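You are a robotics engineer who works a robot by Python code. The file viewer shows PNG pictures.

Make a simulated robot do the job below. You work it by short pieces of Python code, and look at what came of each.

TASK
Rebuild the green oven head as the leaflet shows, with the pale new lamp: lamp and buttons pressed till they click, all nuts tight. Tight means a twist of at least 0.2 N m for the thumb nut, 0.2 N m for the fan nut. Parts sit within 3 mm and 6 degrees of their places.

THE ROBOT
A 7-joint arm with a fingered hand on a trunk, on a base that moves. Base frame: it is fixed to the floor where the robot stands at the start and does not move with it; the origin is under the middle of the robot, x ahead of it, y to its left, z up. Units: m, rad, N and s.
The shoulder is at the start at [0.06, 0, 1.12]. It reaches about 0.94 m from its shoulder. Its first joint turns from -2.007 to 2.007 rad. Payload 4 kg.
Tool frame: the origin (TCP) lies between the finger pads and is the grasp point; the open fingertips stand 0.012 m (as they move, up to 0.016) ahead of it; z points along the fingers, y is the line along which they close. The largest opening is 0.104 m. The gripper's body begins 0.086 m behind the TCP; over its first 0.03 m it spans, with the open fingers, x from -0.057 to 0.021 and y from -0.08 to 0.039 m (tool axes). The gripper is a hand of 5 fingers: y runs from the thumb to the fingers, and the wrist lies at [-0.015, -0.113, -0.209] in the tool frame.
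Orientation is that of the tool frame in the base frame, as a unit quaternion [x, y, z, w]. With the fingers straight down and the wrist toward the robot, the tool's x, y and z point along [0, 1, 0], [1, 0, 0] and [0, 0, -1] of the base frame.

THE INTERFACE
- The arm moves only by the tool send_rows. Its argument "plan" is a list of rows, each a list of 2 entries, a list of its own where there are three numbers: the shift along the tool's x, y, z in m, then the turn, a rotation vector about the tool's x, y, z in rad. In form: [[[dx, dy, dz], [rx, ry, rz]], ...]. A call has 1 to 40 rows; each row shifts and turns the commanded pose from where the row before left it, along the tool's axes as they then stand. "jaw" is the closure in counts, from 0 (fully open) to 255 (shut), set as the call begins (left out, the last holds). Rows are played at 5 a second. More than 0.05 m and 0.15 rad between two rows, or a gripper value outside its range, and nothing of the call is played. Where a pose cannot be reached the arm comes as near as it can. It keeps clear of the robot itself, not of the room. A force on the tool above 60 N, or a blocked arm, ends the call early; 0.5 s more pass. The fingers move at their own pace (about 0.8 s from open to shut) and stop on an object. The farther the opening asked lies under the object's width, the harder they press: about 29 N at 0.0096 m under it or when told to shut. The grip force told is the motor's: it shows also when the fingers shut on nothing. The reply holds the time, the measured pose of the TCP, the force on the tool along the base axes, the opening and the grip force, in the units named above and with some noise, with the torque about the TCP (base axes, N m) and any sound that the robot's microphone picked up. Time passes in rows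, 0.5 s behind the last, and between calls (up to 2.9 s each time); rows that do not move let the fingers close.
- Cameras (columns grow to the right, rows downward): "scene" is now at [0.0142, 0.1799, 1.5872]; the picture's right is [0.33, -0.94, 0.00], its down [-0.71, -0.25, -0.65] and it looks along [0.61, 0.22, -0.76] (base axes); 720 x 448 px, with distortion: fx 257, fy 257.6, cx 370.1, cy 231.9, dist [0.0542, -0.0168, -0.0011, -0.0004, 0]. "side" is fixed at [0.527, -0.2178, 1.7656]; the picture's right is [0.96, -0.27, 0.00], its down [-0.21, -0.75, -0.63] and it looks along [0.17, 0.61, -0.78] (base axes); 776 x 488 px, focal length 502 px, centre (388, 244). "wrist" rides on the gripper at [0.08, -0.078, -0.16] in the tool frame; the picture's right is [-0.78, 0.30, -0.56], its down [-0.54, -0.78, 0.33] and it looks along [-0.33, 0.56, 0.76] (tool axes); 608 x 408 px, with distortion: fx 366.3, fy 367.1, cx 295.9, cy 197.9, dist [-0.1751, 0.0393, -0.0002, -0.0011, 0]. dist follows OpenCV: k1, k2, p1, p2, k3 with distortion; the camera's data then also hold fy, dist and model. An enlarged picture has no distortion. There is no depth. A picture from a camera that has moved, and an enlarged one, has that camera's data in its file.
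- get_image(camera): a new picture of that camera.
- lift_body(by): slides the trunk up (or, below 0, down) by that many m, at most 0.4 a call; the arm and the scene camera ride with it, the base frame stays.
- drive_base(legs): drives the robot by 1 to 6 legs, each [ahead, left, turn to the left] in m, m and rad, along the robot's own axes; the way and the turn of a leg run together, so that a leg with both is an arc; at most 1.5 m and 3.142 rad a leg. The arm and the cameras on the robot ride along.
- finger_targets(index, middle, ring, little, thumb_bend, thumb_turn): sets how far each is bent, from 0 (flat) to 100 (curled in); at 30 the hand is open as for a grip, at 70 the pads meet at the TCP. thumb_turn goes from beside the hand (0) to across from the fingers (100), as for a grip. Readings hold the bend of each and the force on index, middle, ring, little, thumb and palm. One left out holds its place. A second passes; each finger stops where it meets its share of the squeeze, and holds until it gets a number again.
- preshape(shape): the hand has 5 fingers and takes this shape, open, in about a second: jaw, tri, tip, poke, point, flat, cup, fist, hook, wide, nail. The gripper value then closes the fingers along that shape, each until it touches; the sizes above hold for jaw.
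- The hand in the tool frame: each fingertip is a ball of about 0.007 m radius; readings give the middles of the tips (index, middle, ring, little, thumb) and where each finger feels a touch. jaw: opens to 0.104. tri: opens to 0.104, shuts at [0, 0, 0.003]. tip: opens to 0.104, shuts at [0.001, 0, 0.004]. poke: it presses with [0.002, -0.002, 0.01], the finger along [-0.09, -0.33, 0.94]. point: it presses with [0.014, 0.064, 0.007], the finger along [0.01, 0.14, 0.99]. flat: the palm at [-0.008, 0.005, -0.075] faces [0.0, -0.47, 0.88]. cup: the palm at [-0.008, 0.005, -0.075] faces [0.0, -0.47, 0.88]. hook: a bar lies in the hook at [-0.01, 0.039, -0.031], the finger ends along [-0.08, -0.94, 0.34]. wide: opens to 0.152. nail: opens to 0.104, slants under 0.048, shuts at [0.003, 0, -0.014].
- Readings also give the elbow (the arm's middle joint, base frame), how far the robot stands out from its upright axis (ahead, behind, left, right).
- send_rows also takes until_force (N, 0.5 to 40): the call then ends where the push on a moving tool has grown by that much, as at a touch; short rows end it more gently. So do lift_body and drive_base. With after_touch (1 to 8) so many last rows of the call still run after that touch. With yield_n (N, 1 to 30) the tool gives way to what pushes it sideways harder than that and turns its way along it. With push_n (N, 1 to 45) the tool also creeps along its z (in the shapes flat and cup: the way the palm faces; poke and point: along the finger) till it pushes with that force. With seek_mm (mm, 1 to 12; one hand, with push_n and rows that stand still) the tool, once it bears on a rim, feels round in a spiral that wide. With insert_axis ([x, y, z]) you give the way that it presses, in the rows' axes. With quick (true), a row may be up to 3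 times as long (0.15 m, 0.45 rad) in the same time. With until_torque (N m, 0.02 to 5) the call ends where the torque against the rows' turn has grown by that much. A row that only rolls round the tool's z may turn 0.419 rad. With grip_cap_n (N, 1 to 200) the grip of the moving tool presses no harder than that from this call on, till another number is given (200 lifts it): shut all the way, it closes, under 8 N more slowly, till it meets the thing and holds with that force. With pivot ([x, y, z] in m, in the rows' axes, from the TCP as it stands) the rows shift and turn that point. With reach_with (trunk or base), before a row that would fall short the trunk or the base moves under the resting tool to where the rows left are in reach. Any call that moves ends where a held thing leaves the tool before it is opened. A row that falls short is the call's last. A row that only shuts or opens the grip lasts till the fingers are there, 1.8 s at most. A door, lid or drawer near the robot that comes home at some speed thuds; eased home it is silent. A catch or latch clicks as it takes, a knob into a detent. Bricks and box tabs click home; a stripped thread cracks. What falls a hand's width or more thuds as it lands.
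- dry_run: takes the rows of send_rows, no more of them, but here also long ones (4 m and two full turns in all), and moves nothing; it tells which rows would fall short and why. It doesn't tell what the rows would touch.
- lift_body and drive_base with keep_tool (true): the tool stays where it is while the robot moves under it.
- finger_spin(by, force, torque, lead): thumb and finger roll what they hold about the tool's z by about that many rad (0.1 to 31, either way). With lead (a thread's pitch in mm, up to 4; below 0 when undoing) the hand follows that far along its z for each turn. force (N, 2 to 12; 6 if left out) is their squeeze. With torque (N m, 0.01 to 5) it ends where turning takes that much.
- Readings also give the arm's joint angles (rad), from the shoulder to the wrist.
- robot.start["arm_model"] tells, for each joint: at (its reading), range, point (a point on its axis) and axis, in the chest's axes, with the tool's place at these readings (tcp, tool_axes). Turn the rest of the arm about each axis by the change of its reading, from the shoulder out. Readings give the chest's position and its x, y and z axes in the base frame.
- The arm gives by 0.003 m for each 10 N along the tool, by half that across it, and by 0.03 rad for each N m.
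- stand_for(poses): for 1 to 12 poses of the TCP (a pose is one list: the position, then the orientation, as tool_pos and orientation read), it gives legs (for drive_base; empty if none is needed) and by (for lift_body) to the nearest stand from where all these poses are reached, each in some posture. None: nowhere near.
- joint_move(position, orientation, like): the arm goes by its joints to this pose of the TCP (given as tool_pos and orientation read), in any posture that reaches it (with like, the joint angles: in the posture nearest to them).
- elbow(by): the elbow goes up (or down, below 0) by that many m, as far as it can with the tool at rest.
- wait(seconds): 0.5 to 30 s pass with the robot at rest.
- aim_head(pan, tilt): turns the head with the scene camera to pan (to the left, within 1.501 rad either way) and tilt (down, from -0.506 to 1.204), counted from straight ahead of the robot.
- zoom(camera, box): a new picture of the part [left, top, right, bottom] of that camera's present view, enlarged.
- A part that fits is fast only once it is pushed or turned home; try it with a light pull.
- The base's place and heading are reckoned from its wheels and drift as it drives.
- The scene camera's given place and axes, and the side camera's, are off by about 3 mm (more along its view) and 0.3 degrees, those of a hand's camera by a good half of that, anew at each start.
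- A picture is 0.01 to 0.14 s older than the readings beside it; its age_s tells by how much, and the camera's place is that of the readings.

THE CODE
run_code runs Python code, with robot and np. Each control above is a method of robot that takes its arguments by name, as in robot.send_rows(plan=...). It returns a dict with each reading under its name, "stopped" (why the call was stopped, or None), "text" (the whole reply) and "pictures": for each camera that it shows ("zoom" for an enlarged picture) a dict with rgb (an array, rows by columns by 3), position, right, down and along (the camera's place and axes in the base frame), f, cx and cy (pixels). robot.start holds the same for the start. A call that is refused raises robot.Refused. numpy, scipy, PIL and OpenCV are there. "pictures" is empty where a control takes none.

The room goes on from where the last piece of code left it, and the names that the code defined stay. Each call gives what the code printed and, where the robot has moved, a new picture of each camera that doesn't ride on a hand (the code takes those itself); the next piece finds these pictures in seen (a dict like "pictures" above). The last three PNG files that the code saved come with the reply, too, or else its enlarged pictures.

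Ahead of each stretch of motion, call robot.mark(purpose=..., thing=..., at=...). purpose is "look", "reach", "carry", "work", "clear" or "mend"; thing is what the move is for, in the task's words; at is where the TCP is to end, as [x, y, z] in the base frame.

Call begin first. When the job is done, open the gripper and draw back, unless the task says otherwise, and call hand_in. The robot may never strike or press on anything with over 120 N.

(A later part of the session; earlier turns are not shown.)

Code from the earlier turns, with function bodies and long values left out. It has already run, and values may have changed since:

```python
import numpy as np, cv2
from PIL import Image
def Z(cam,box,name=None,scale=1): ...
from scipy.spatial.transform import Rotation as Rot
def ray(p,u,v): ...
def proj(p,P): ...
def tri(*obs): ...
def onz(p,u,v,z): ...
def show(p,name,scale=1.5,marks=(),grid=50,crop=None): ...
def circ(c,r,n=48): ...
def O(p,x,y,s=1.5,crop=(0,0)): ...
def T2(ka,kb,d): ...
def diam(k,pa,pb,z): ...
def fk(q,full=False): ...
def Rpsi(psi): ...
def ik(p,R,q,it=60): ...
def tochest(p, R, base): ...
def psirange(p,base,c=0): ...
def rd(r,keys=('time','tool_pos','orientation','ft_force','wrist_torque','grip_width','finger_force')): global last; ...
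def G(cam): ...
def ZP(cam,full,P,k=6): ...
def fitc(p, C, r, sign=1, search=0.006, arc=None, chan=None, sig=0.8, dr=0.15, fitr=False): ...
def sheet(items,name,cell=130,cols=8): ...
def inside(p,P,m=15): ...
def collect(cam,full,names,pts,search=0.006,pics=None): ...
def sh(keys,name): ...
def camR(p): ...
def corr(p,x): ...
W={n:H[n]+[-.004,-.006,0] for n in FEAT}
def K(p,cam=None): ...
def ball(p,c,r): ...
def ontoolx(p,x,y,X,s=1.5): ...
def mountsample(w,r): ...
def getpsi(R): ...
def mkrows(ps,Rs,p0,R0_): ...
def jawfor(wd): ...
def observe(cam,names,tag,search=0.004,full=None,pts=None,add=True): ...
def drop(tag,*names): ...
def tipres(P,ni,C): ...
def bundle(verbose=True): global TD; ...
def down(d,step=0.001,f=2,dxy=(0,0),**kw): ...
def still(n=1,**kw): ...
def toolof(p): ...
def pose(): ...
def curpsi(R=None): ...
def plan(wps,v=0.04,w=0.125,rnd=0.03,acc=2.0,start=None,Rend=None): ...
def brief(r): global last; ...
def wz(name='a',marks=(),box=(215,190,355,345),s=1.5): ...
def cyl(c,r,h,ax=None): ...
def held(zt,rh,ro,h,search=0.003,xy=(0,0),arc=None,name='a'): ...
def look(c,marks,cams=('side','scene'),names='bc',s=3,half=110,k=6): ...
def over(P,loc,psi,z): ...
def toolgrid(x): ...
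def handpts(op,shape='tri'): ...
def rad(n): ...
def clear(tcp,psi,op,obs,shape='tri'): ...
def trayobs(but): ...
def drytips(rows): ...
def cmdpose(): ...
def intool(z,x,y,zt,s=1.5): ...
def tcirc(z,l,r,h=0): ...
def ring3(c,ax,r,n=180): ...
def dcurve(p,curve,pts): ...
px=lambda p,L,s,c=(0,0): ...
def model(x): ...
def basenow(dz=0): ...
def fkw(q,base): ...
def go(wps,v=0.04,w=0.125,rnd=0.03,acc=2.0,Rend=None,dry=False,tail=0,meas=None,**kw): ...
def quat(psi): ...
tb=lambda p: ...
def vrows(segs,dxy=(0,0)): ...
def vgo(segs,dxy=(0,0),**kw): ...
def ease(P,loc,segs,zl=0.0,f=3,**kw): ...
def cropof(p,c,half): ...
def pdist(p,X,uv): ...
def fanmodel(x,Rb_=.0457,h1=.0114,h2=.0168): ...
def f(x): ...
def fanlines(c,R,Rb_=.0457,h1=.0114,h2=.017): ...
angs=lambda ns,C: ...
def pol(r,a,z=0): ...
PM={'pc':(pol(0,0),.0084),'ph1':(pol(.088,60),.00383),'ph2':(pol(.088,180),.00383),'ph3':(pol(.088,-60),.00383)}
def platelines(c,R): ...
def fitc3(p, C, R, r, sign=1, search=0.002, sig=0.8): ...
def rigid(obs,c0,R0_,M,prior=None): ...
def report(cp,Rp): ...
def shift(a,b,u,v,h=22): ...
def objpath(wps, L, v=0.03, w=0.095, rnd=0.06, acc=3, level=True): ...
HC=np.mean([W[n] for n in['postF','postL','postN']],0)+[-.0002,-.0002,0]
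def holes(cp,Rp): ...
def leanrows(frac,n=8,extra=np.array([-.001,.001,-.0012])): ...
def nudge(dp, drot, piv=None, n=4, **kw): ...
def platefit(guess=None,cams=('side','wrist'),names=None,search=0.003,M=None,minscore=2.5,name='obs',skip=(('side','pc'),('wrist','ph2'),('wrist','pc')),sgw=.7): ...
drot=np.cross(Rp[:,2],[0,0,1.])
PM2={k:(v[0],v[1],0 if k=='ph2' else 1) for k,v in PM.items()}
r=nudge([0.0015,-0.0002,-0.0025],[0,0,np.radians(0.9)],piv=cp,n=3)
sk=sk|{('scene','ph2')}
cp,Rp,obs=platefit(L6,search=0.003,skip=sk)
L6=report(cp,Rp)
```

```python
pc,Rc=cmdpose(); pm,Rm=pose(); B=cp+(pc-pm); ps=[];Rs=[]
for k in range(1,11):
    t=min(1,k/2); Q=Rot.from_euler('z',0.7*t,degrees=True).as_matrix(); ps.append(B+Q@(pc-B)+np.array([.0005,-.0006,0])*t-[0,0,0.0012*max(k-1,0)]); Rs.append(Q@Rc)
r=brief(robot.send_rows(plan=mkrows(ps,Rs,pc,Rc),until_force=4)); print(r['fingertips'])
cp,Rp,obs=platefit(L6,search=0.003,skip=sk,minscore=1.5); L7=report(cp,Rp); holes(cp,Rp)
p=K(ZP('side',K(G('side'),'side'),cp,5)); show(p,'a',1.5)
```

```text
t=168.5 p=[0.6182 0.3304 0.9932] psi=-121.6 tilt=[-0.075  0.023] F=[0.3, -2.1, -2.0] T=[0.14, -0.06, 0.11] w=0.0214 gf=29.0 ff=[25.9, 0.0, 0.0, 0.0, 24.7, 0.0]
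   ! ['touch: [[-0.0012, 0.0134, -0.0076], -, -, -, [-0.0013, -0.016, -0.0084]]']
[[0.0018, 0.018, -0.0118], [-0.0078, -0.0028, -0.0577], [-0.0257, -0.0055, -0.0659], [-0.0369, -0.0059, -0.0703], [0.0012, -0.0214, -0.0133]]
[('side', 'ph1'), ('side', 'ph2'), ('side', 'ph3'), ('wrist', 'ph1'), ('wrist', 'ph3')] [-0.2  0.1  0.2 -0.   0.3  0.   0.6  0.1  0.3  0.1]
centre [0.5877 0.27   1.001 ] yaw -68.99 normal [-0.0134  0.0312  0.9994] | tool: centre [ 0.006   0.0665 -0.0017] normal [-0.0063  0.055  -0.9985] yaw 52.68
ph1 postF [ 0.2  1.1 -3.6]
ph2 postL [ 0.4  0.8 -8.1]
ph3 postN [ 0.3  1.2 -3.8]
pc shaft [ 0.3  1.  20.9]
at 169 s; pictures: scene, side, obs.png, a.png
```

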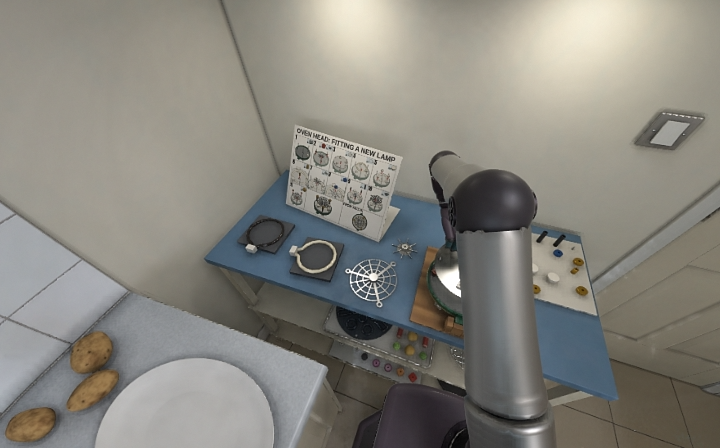

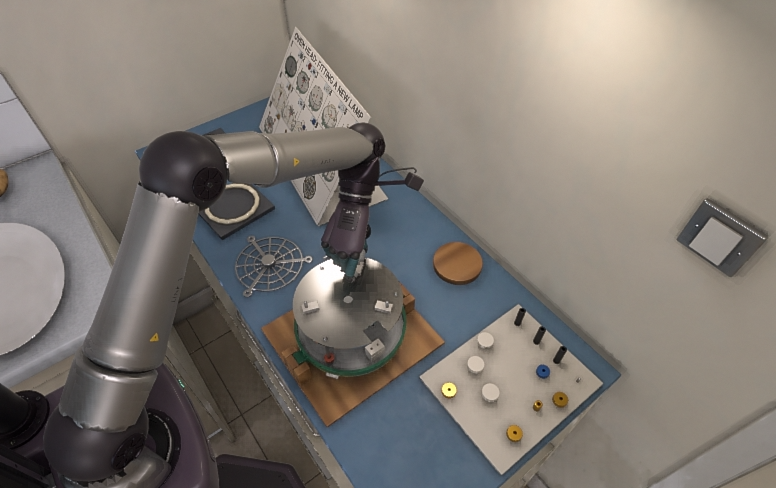

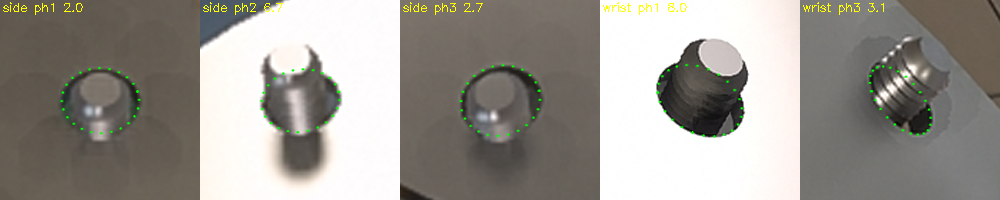

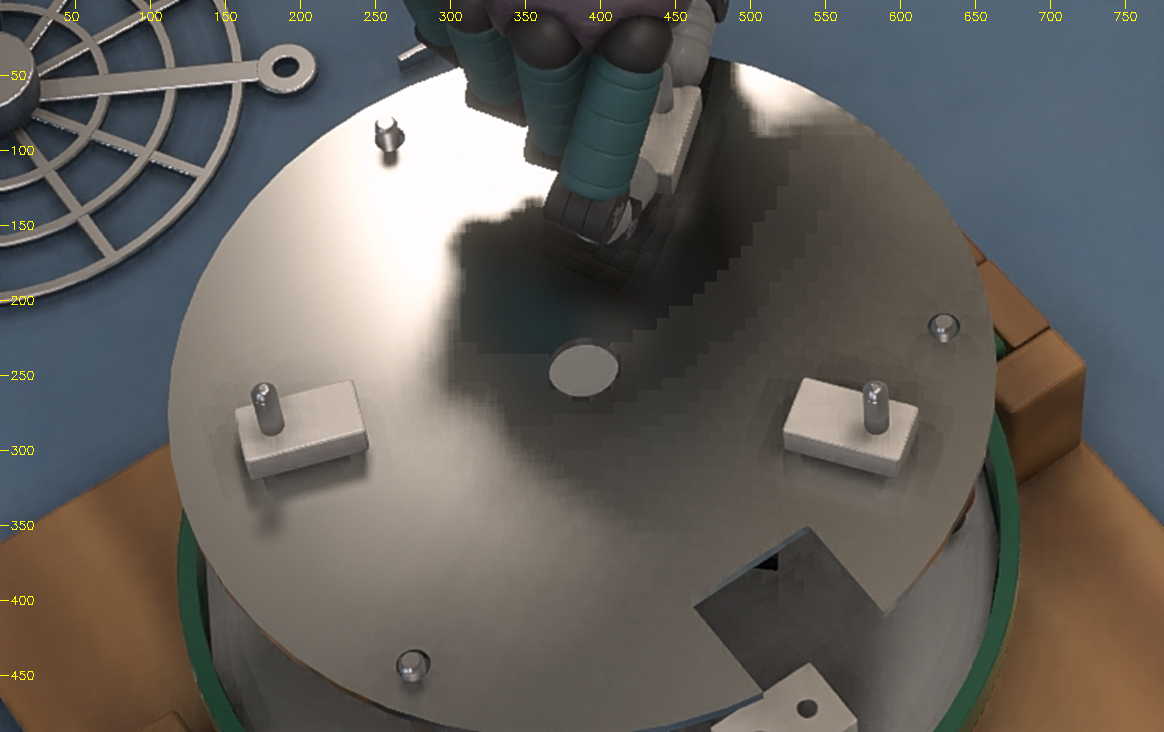

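```python
pc,Rc=cmdpose(); pm,Rm=pose(); B=cp+(pc-pm); ps=[];Rs=[]; dr=np.cross(Rp[:,2],[0,0,1.])*0.85; zz=0
for k in range(1,15):
    t=min(1,k/3); zz+=min(0.003,0.001*k); Q=Rot.from_rotvec(dr*t).as_matrix(); ps.append(B+Q@(pc-B)+np.array([0,-.0008,0])*t-[0,0,zz]); Rs.append(Q@Rc)
r=brief(robot.send_rows(plan=mkrows(ps,Rs,pc,Rc),until_force=4.5)); print(r['fingertips'])
tp,Rt=pose(); cp=tp+Rt@L7[0]; Rp=Rt@L7[1]
p=K(ZP('side',K(G('side'),'side'),cp,5)); show(p,'a',1.5,marks=platelines(cp,Rp))
pp=look(W['postL']-[0,0,.01],[],cams=('scene',),names='b',s=4,half=90)
```

```text
t=170.0 p=[0.6189 0.3308 0.9899] psi=-121.4 tilt=[-0.064  0.001] F=[-1.4, -1.0, -3.2] T=[0.18, -0.11, 0.09] w=0.0216 gf=29.1 ff=[25.5, 0.0, 0.0, 0.0, 24.6, 0.0]
   ! ['touch: [[-0.0004, 0.0128, -0.008], -, -, -, [-0.0016, -0.0161, -0.0086]]', "stopped in row 5: the force on the tool changed by as much as was asked; the commanded pose now lies on the row's line, as far along as the tool got"]
[[0.0021, 0.0182, -0.0129], [-0.0078, -0.0028, -0.0577], [-0.0257, -0.0055, -0.0659], [-0.0369, -0.0059, -0.0703], [0.0012, -0.0214, -0.0133]]
at 170 s; pictures: scene, side, a.png, b.png
```

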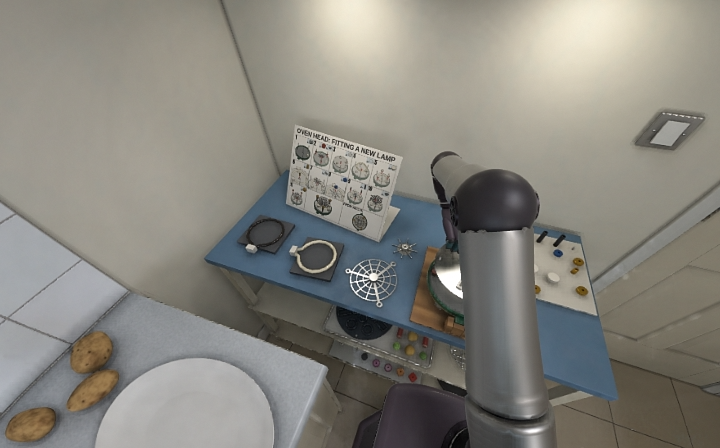

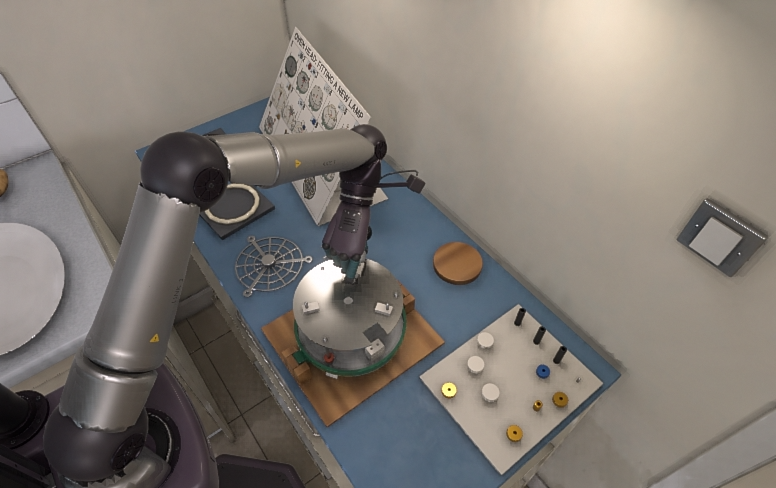

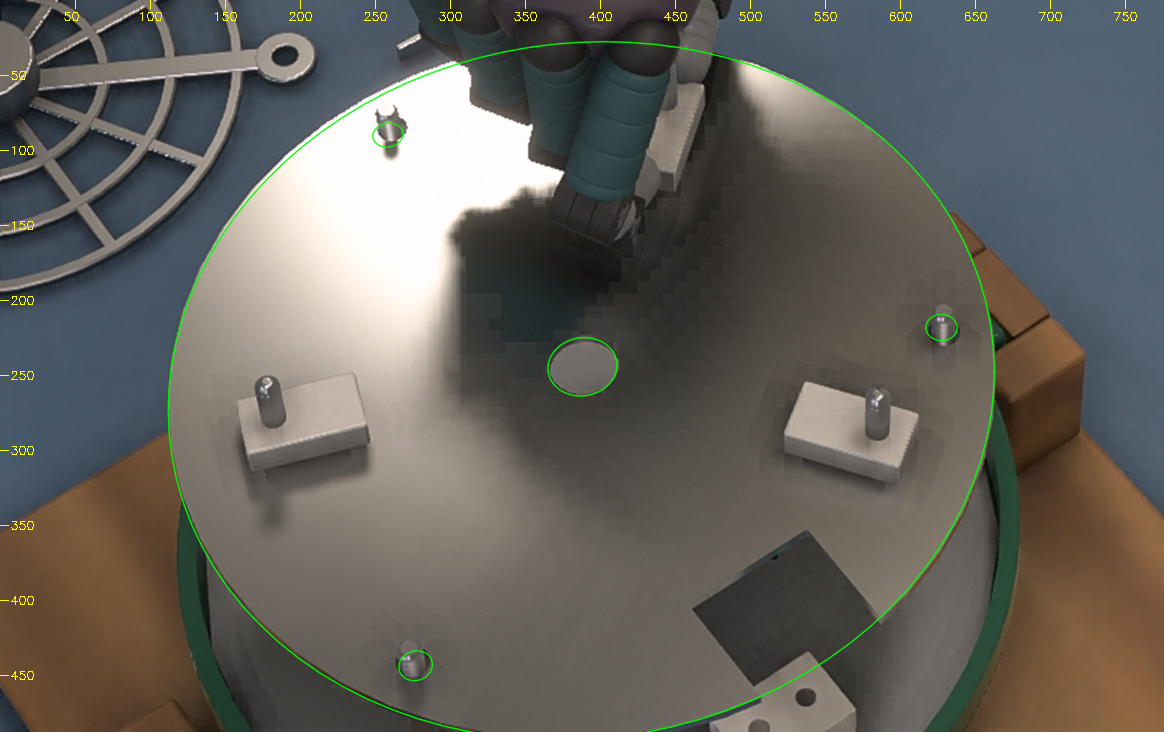

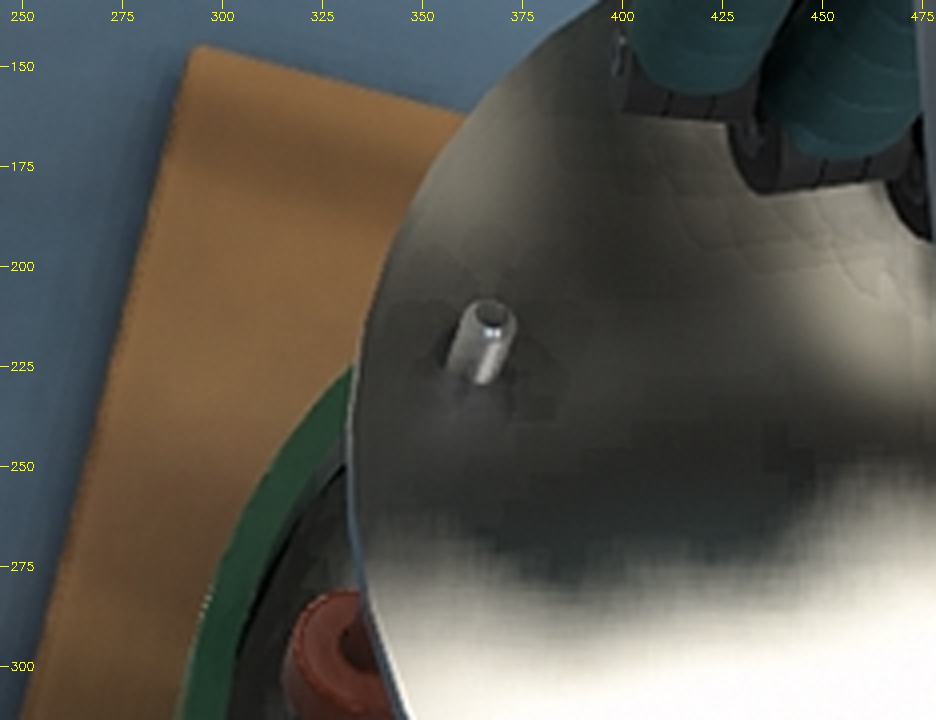

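```python
sdk=K(G('side'),'side'); tiles=[]
for h,n in(('ph1','postF'),('ph2','postL'),('ph3','postN')):
    X=cp+Rp@PM[h][0]; p=K(ZP('side',sdk,X,6)); u,v=proj(p,X); s=9; M_=np.array([[s,0,180-s*u],[0,s,220-s*v]])
    t=cv2.warpAffine(p['rgb'],M_,(360,400),flags=cv2.INTER_CUBIC)
    t=cv2.normalize(t,None,0,255,cv2.NORM_MINMAX)
    Pn=np.r_[W[n][:2]-.0002,X[2]]
    for cu,col in((circ(Pn,.003,24),(255,0,255)),(circ(np.r_[Pn[:2],W[n][2]],.002,24),(255,0,255))):
        for x,y in proj(p,cu)@M_[:,:2].T+M_[:,2]: cv2.circle(t,(int(x),int(y)),1,col,-1)
    tiles.append(t)
Image.fromarray(np.hstack(tiles)).save('a.png')
wk=K(G('wrist'),'wrist'); tiles=[]
for h in('ph1','ph3'):
    X=cp+Rp@PM[h][0]; p=K(ZP('wrist',wk,X,6)); u,v=proj(p,X); s=3; M_=np.array([[s,0,200-s*u],[0,s,260-s*v]])
    tiles.append(cv2.warpAffine(p['rgb'],M_,(450,450),flags=cv2.INTER_CUBIC))
Image.fromarray(np.hstack(tiles)).save('b.png'); holes(cp,Rp)
```

```text
ph1 postF [  0.    1.6 -10. ]
ph2 postL [ -0.2   0.9 -11.5]
ph3 postN [  0.4   1.1 -10. ]
pc shaft [ 0.1  1.2 15.6]
at 170 s; pictures: a.png, b.png
```

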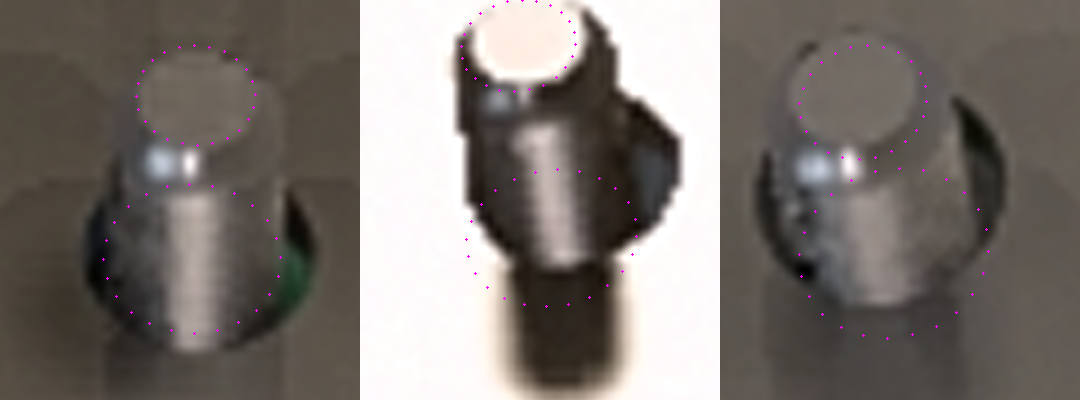

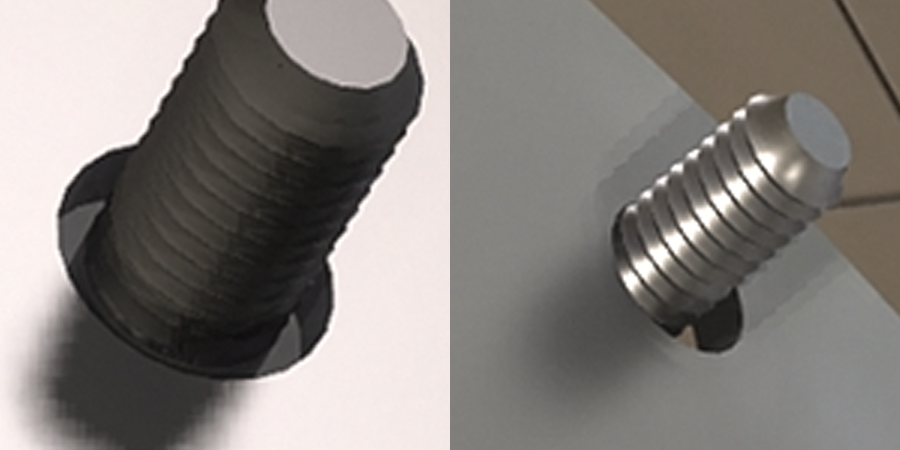

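```python
def slide(dxy,dyaw,segs,piv,f,**kw):
    pc,Rc=cmdpose(); pm,Rm=pose(); B=np.array(piv)+(pc-pm); ps=[];Rs=[]; zs=[]
    for d,step in segs:
        n=max(1,int(np.ceil(abs(d)/step-1e-6))); zs+=[d/n]*n
    for k,zz in enumerate(np.cumsum(zs)):
        t=min(1,(k+1)/2); Q=Rot.from_euler('z',dyaw*t,degrees=True).as_matrix(); ps.append(B+Q@(pc-B)+np.r_[dxy,0]*t-[0,0,zz]); Rs.append(Q@Rc)
    return brief(robot.send_rows(plan=mkrows(ps,Rs,pc,Rc),until_force=f,**kw))
r=slide([-.001,-.0013],0.4,[(-0.0006,0.0003),(0.006,0.0015),(0.027,0.003)],cp,6); print(r['fingertips'])
tp,Rt=pose(); cp=tp+Rt@L7[0]; Rp=Rt@L7[1]; holes(cp,Rp)
p=K(ZP('side',K(G('side'),'side'),cp+[0,0,.02],5)); show(p,'a',1.5,marks=platelines(cp,Rp))
pp=look(W['postL']-[0,0,.01],[],cams=('scene',),names='b',s=4,half=90)
```

```text
t=173.4 p=[0.6166 0.3263 0.9594] psi=-121.4 tilt=[-0.062  0.003] F=[-0.4, 0.2, -2.7] T=[0.13, -0.11, 0.03] w=0.0214 gf=29.3 ff=[25.8, 0.0, 0.0, 0.0, 26.6, 0.0]
   ! ['touch: [[-0.0008, 0.0124, -0.008], -, -, -, [-0.0003, -0.0155, -0.0084]]']
[[0.0021, 0.0182, -0.0129], [-0.0078, -0.0028, -0.0577], [-0.0257, -0.0055, -0.0659], [-0.0369, -0.0059, -0.0703], [0.003, -0.0221, -0.0139]]
ph1 postF [ -0.3   0.2 -40.5]
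ph2 postL [ -0.7  -0.6 -41.6]
ph3 postN [  0.2  -0.5 -40.7]
pc shaft [ -0.2  -0.3 -14.9]
at 173 s; pictures: scene, side, a.png, b.png
```

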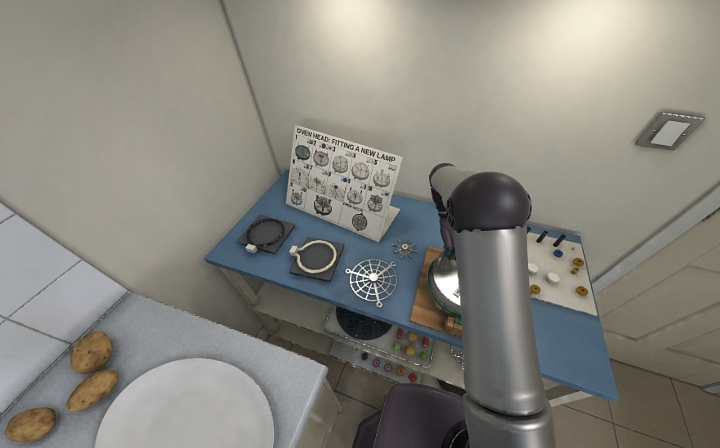

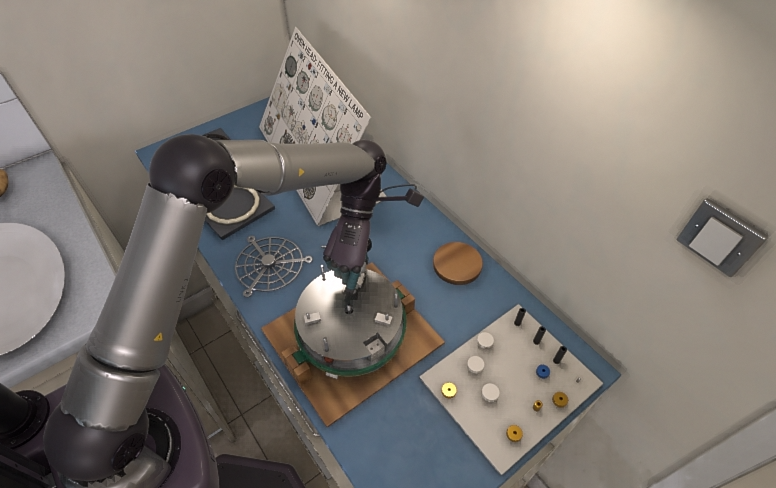

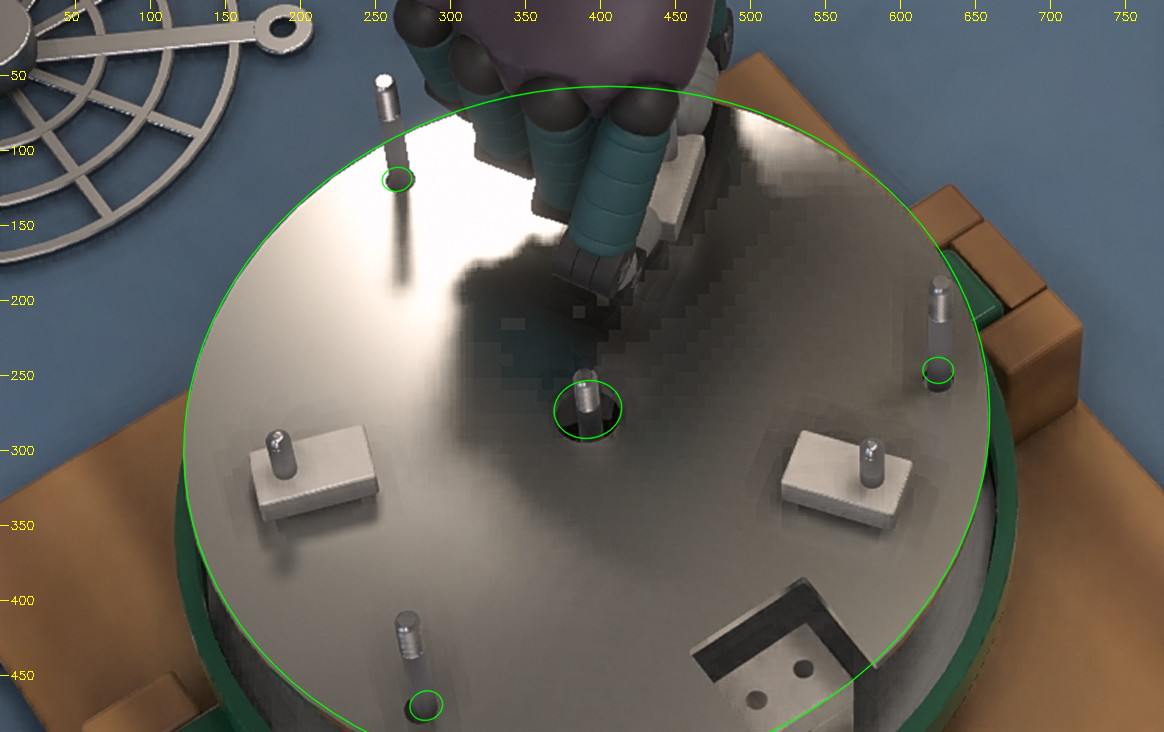

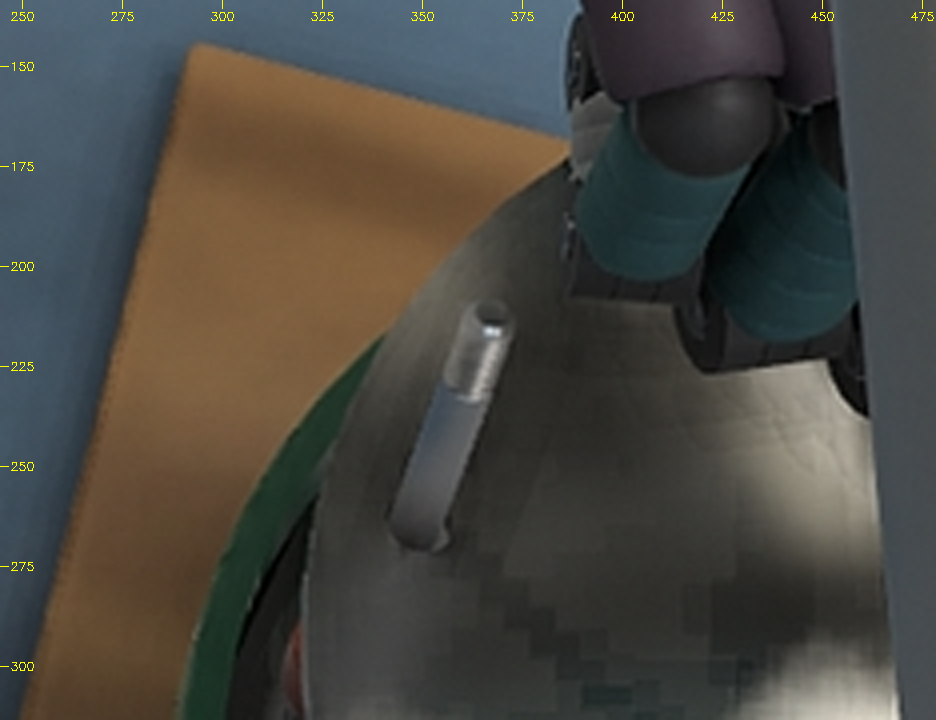

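```python
r=vgo([(0.024,0.003),(0.009,0.001)],until_force=4); print(r['fingertips'])
tp,Rt=pose(); cp=tp+Rt@L7[0]; Rp=Rt@L7[1]; holes(cp,Rp); print(tp)
cs_=np.r_[HC[:2],0.935]; Rs_=Rot.from_euler('z',-69,degrees=True).as_matrix()
p=K(ZP('side',K(G('side'),'side'),cs_+[0,0,.02],5)); show(p,'a',1.5,marks=platelines(cs_,Rs_))
```

```text
t=176.3 p=[0.6166 0.3278 0.9326] psi=-121.5 tilt=[-0.062  0.003] F=[0.3, -0.4, -0.4] T=[0.08, -0.08, 0.03] w=0.0215 gf=29.6 ff=[26.6, 0.0, 0.0, 0.0, 26.5, 0.1]
   ! ['touch: [[-0.0015, 0.0128, -0.0077], -, -, -, [-0.0003, -0.016, -0.0081]]', "stopped in row 12: the force on the tool changed by as much as was asked; the commanded pose now lies on the row's line, as far along as the tool got"]
[[0.0021, 0.0182, -0.0129], [-0.0078, -0.0028, -0.0577], [-0.0257, -0.0055, -0.0659], [-0.0369, -0.0059, -0.0703], [0.0028, -0.022, -0.0141]]
ph1 postF [ -0.5  -1.  -66.3]
ph2 postL [ -0.8  -1.7 -67.8]
ph3 postN [ -0.2  -1.5 -66.2]
pc shaft [ -0.5  -1.5 -40.7]
[0.6163 0.3272 0.9336]
at 176 s; pictures: scene, side, a.png
```

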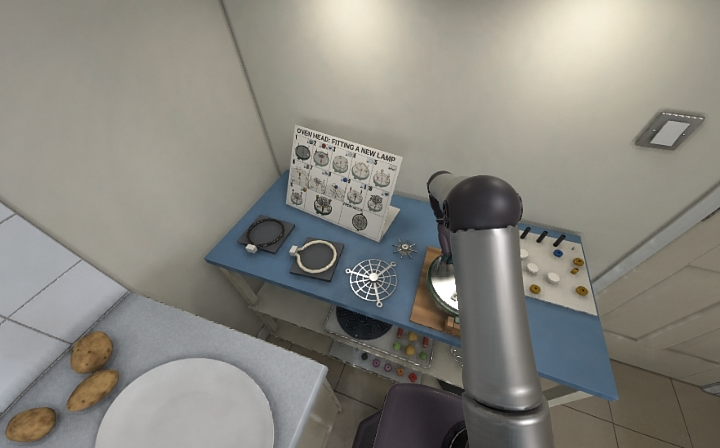

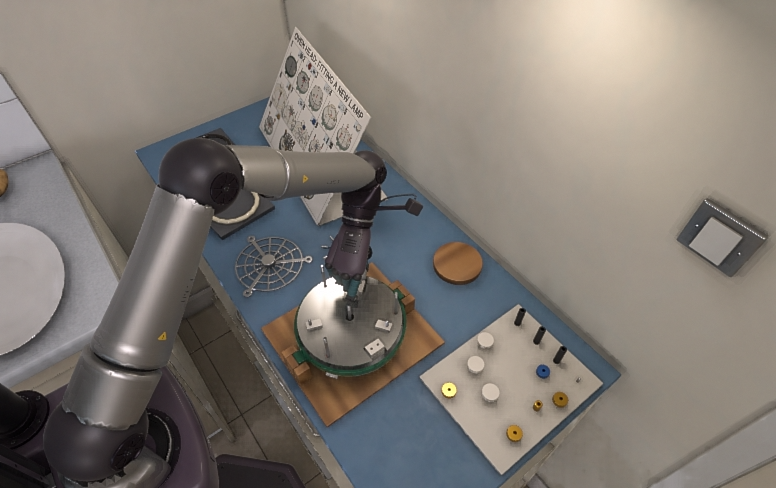

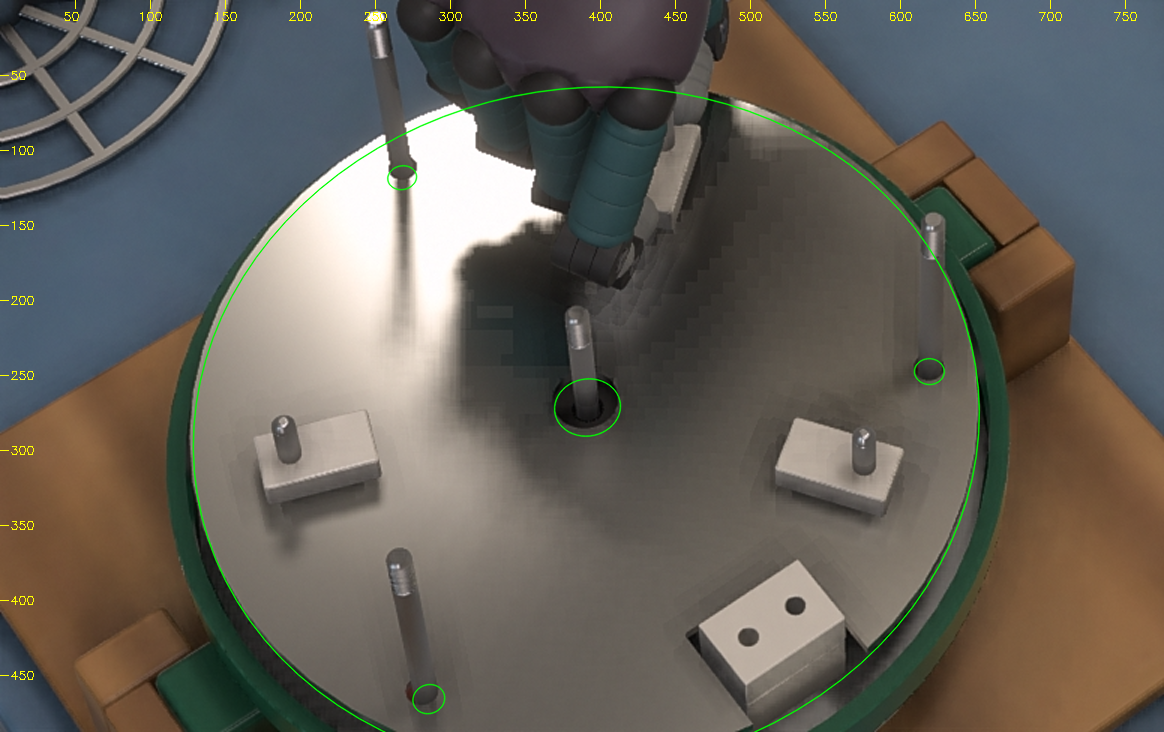

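```python
import inspect
HC=np.array([0.5874,0.2690])
s=K(ZP('side',K(G('side'),'side'),[HC[0],HC[1],0.94],5))
show(s,'a',1.5,marks=[circ([HC[0],HC[1],0.935],0.1)])
w=K(G('wrist'),'wrist'); show(w,'b',2)
print(PM)
```

```text
{'pc': (array([0., 0., 0.]), 0.0084), 'ph1': (array([0.044 , 0.0762, 0.    ]), 0.00383), 'ph2': (array([-0.088,  0.   ,  0.   ]), 0.00383), 'ph3': (array([ 0.044 , -0.0762,  0.    ]), 0.00383)}
at 176 s; pictures: a.png, b.png
```

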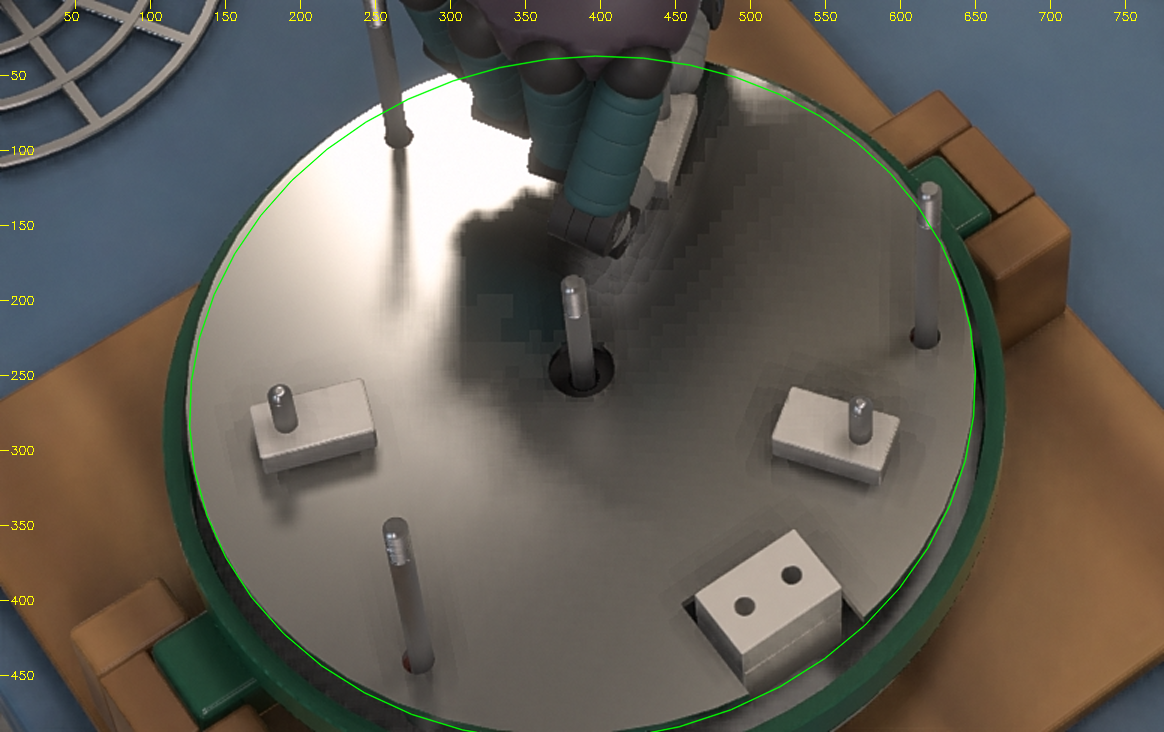

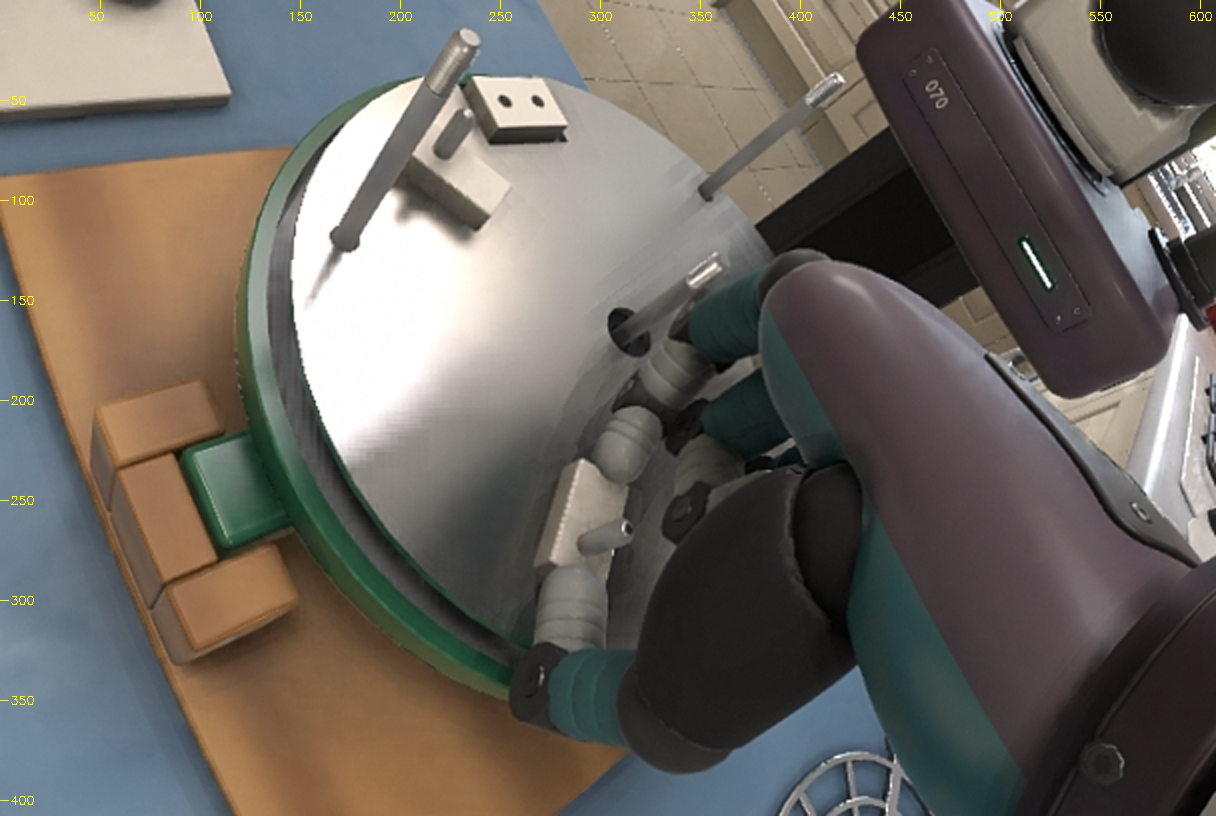

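```python
for nm,a,b in [('F',(924,337),(345,240)),('C',(581,370),(629,332)),('N',(418,661),(706,192))]:
    X,e=tri(O(s,*a,1.5),O(w,*b,2)); print(nm,X.round(4),np.round(np.array(e)*1000,2))
for nm,a,P in [('F',(924,337),'postF'),('C',(581,370),'shaft'),('N',(418,661),'postN'),('L',(398,136),'postL')]:
    o,d=ray(*O(s,*a,1.5)); t=((W[P][:2]-o[:2])@d[:2])/(d[:2]@d[:2]); print(nm,(o+d*t).round(4),W[P])
tp,Rt=pose(); print(tp, cmdpose()[0])
```

```text
F [0.6737 0.254  0.9389] [0.13 0.13]
C [0.5872 0.2683 0.9389] [0.3 0.3]
N [0.531  0.2003 0.9395] [0.23 0.23]
F [0.6741 0.2556 0.9362] [0.6746 0.2554 1.0062]
C [0.587  0.2693 0.9377] [0.5876 0.2692 0.9801]
N [0.5308 0.2006 0.9392] [0.5322 0.2006 1.0062]
L [0.5564 0.3515 0.9393] [0.556  0.3515 1.0062]
[0.6163 0.3272 0.9336] [0.6164 0.3283 0.9333]
at 176 s; pictures: scene, side
```

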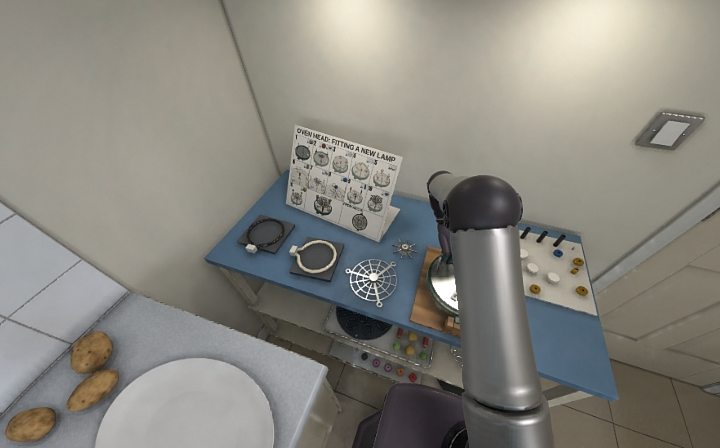

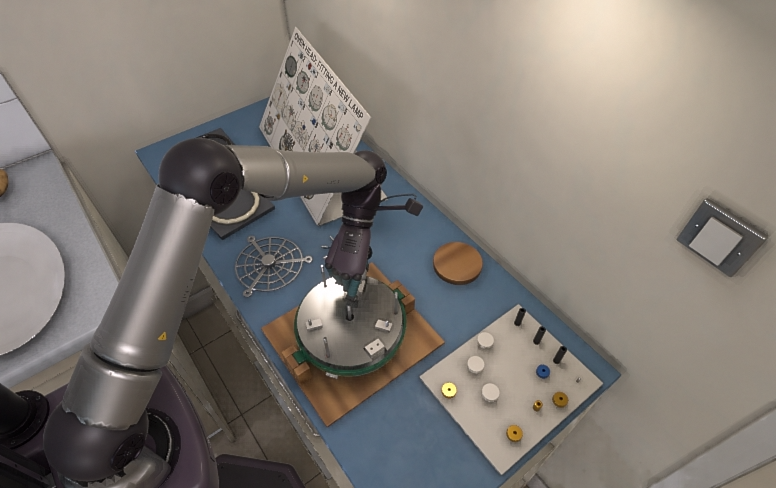

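```python
robot.mark(purpose='carry',thing='reflector plate',at=[0.6164,0.3272,0.9295])
r=vgo([(0.0045,0.0012)],until_force=4)
def plateZ():
    s=K(ZP('side',K(G('side'),'side'),[HC[0],HC[1],0.94],5)); 
    show(s,'a',1.5,marks=[circ([*W[n][:2],0.935],0.0038) for n in('postL','postF','postN')]+[circ([*HC,0.935],0.0084)]); return s
s=plateZ(); print(pose()[0])
```

```text
t=177.7 p=[0.6166 0.3277 0.9325] psi=-121.5 tilt=[-0.062  0.003] F=[-0.6, 0.7, 0.1] T=[0.11, -0.08, 0.0] w=0.0218 gf=29.0 ff=[27.4, 0.1, 0.0, 0.1, 27.5, 0.0]
   ! ['touch: [[-0.0005, 0.0127, -0.0078], -, -, -, [0.001, -0.0153, -0.0084]]', "stopped in row 4: the force on the tool changed by as much as was asked; the commanded pose now lies on the row's line, as far along as the tool got"]
[0.6162 0.3272 0.9334]
at 178 s; pictures: scene, side, a.png
```

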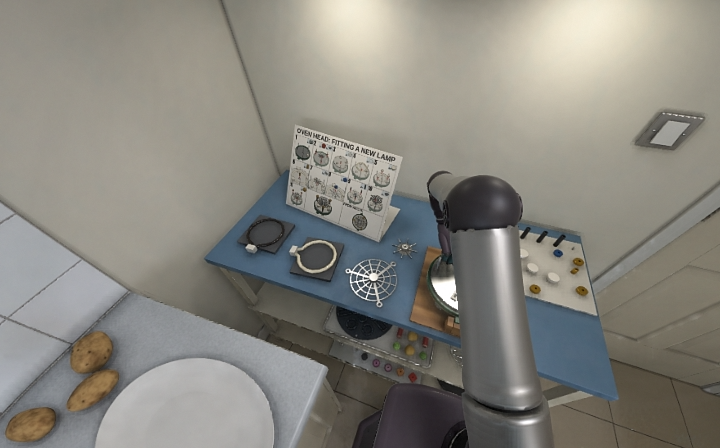

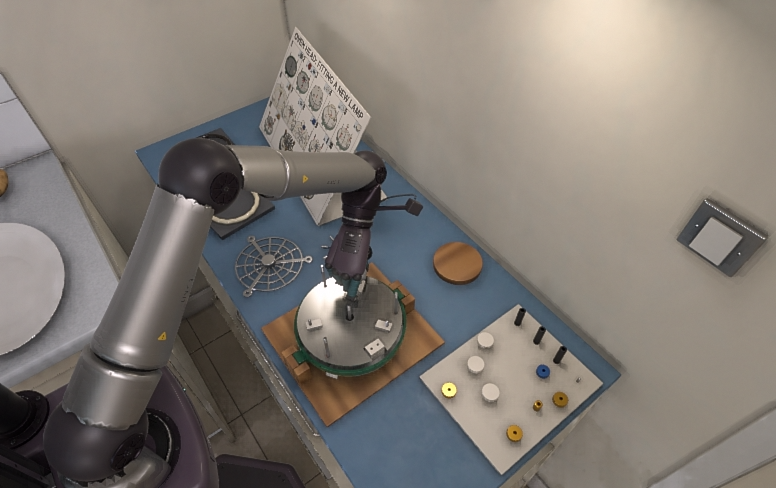

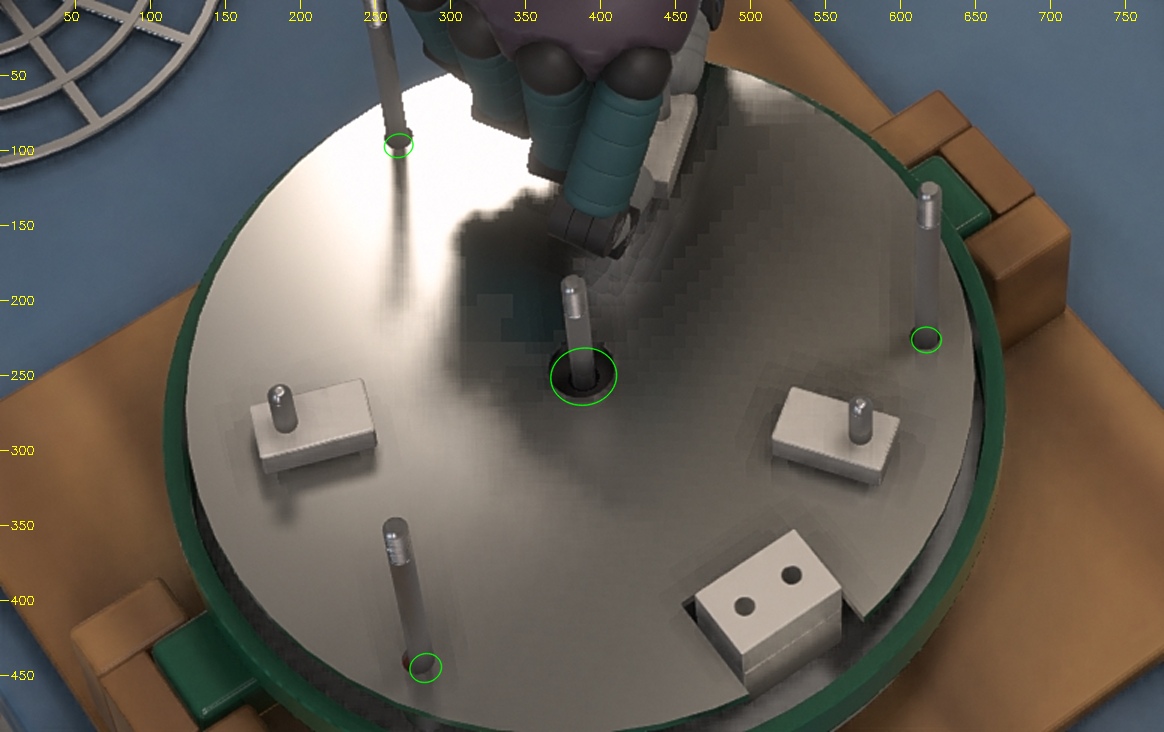

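```python
full=K(G('scene'),'scene')
zl=K(ZP('scene',full,[0.375,0.72,0.88],8)); show(zl,'a',1.8,marks=[W['l1'],W['l2'],W['l3'],W['l4']])
z2=Z('scene',(340,135,410,195)); show(z2,'b',1.8)
z3=Z('scene',(280,160,350,220)); show(z3,'c',1.8)
print(full['position'])
```

```text
[0.1201 0.2391 1.5902]
at 178 s; pictures: a.png, b.png, c.png
```

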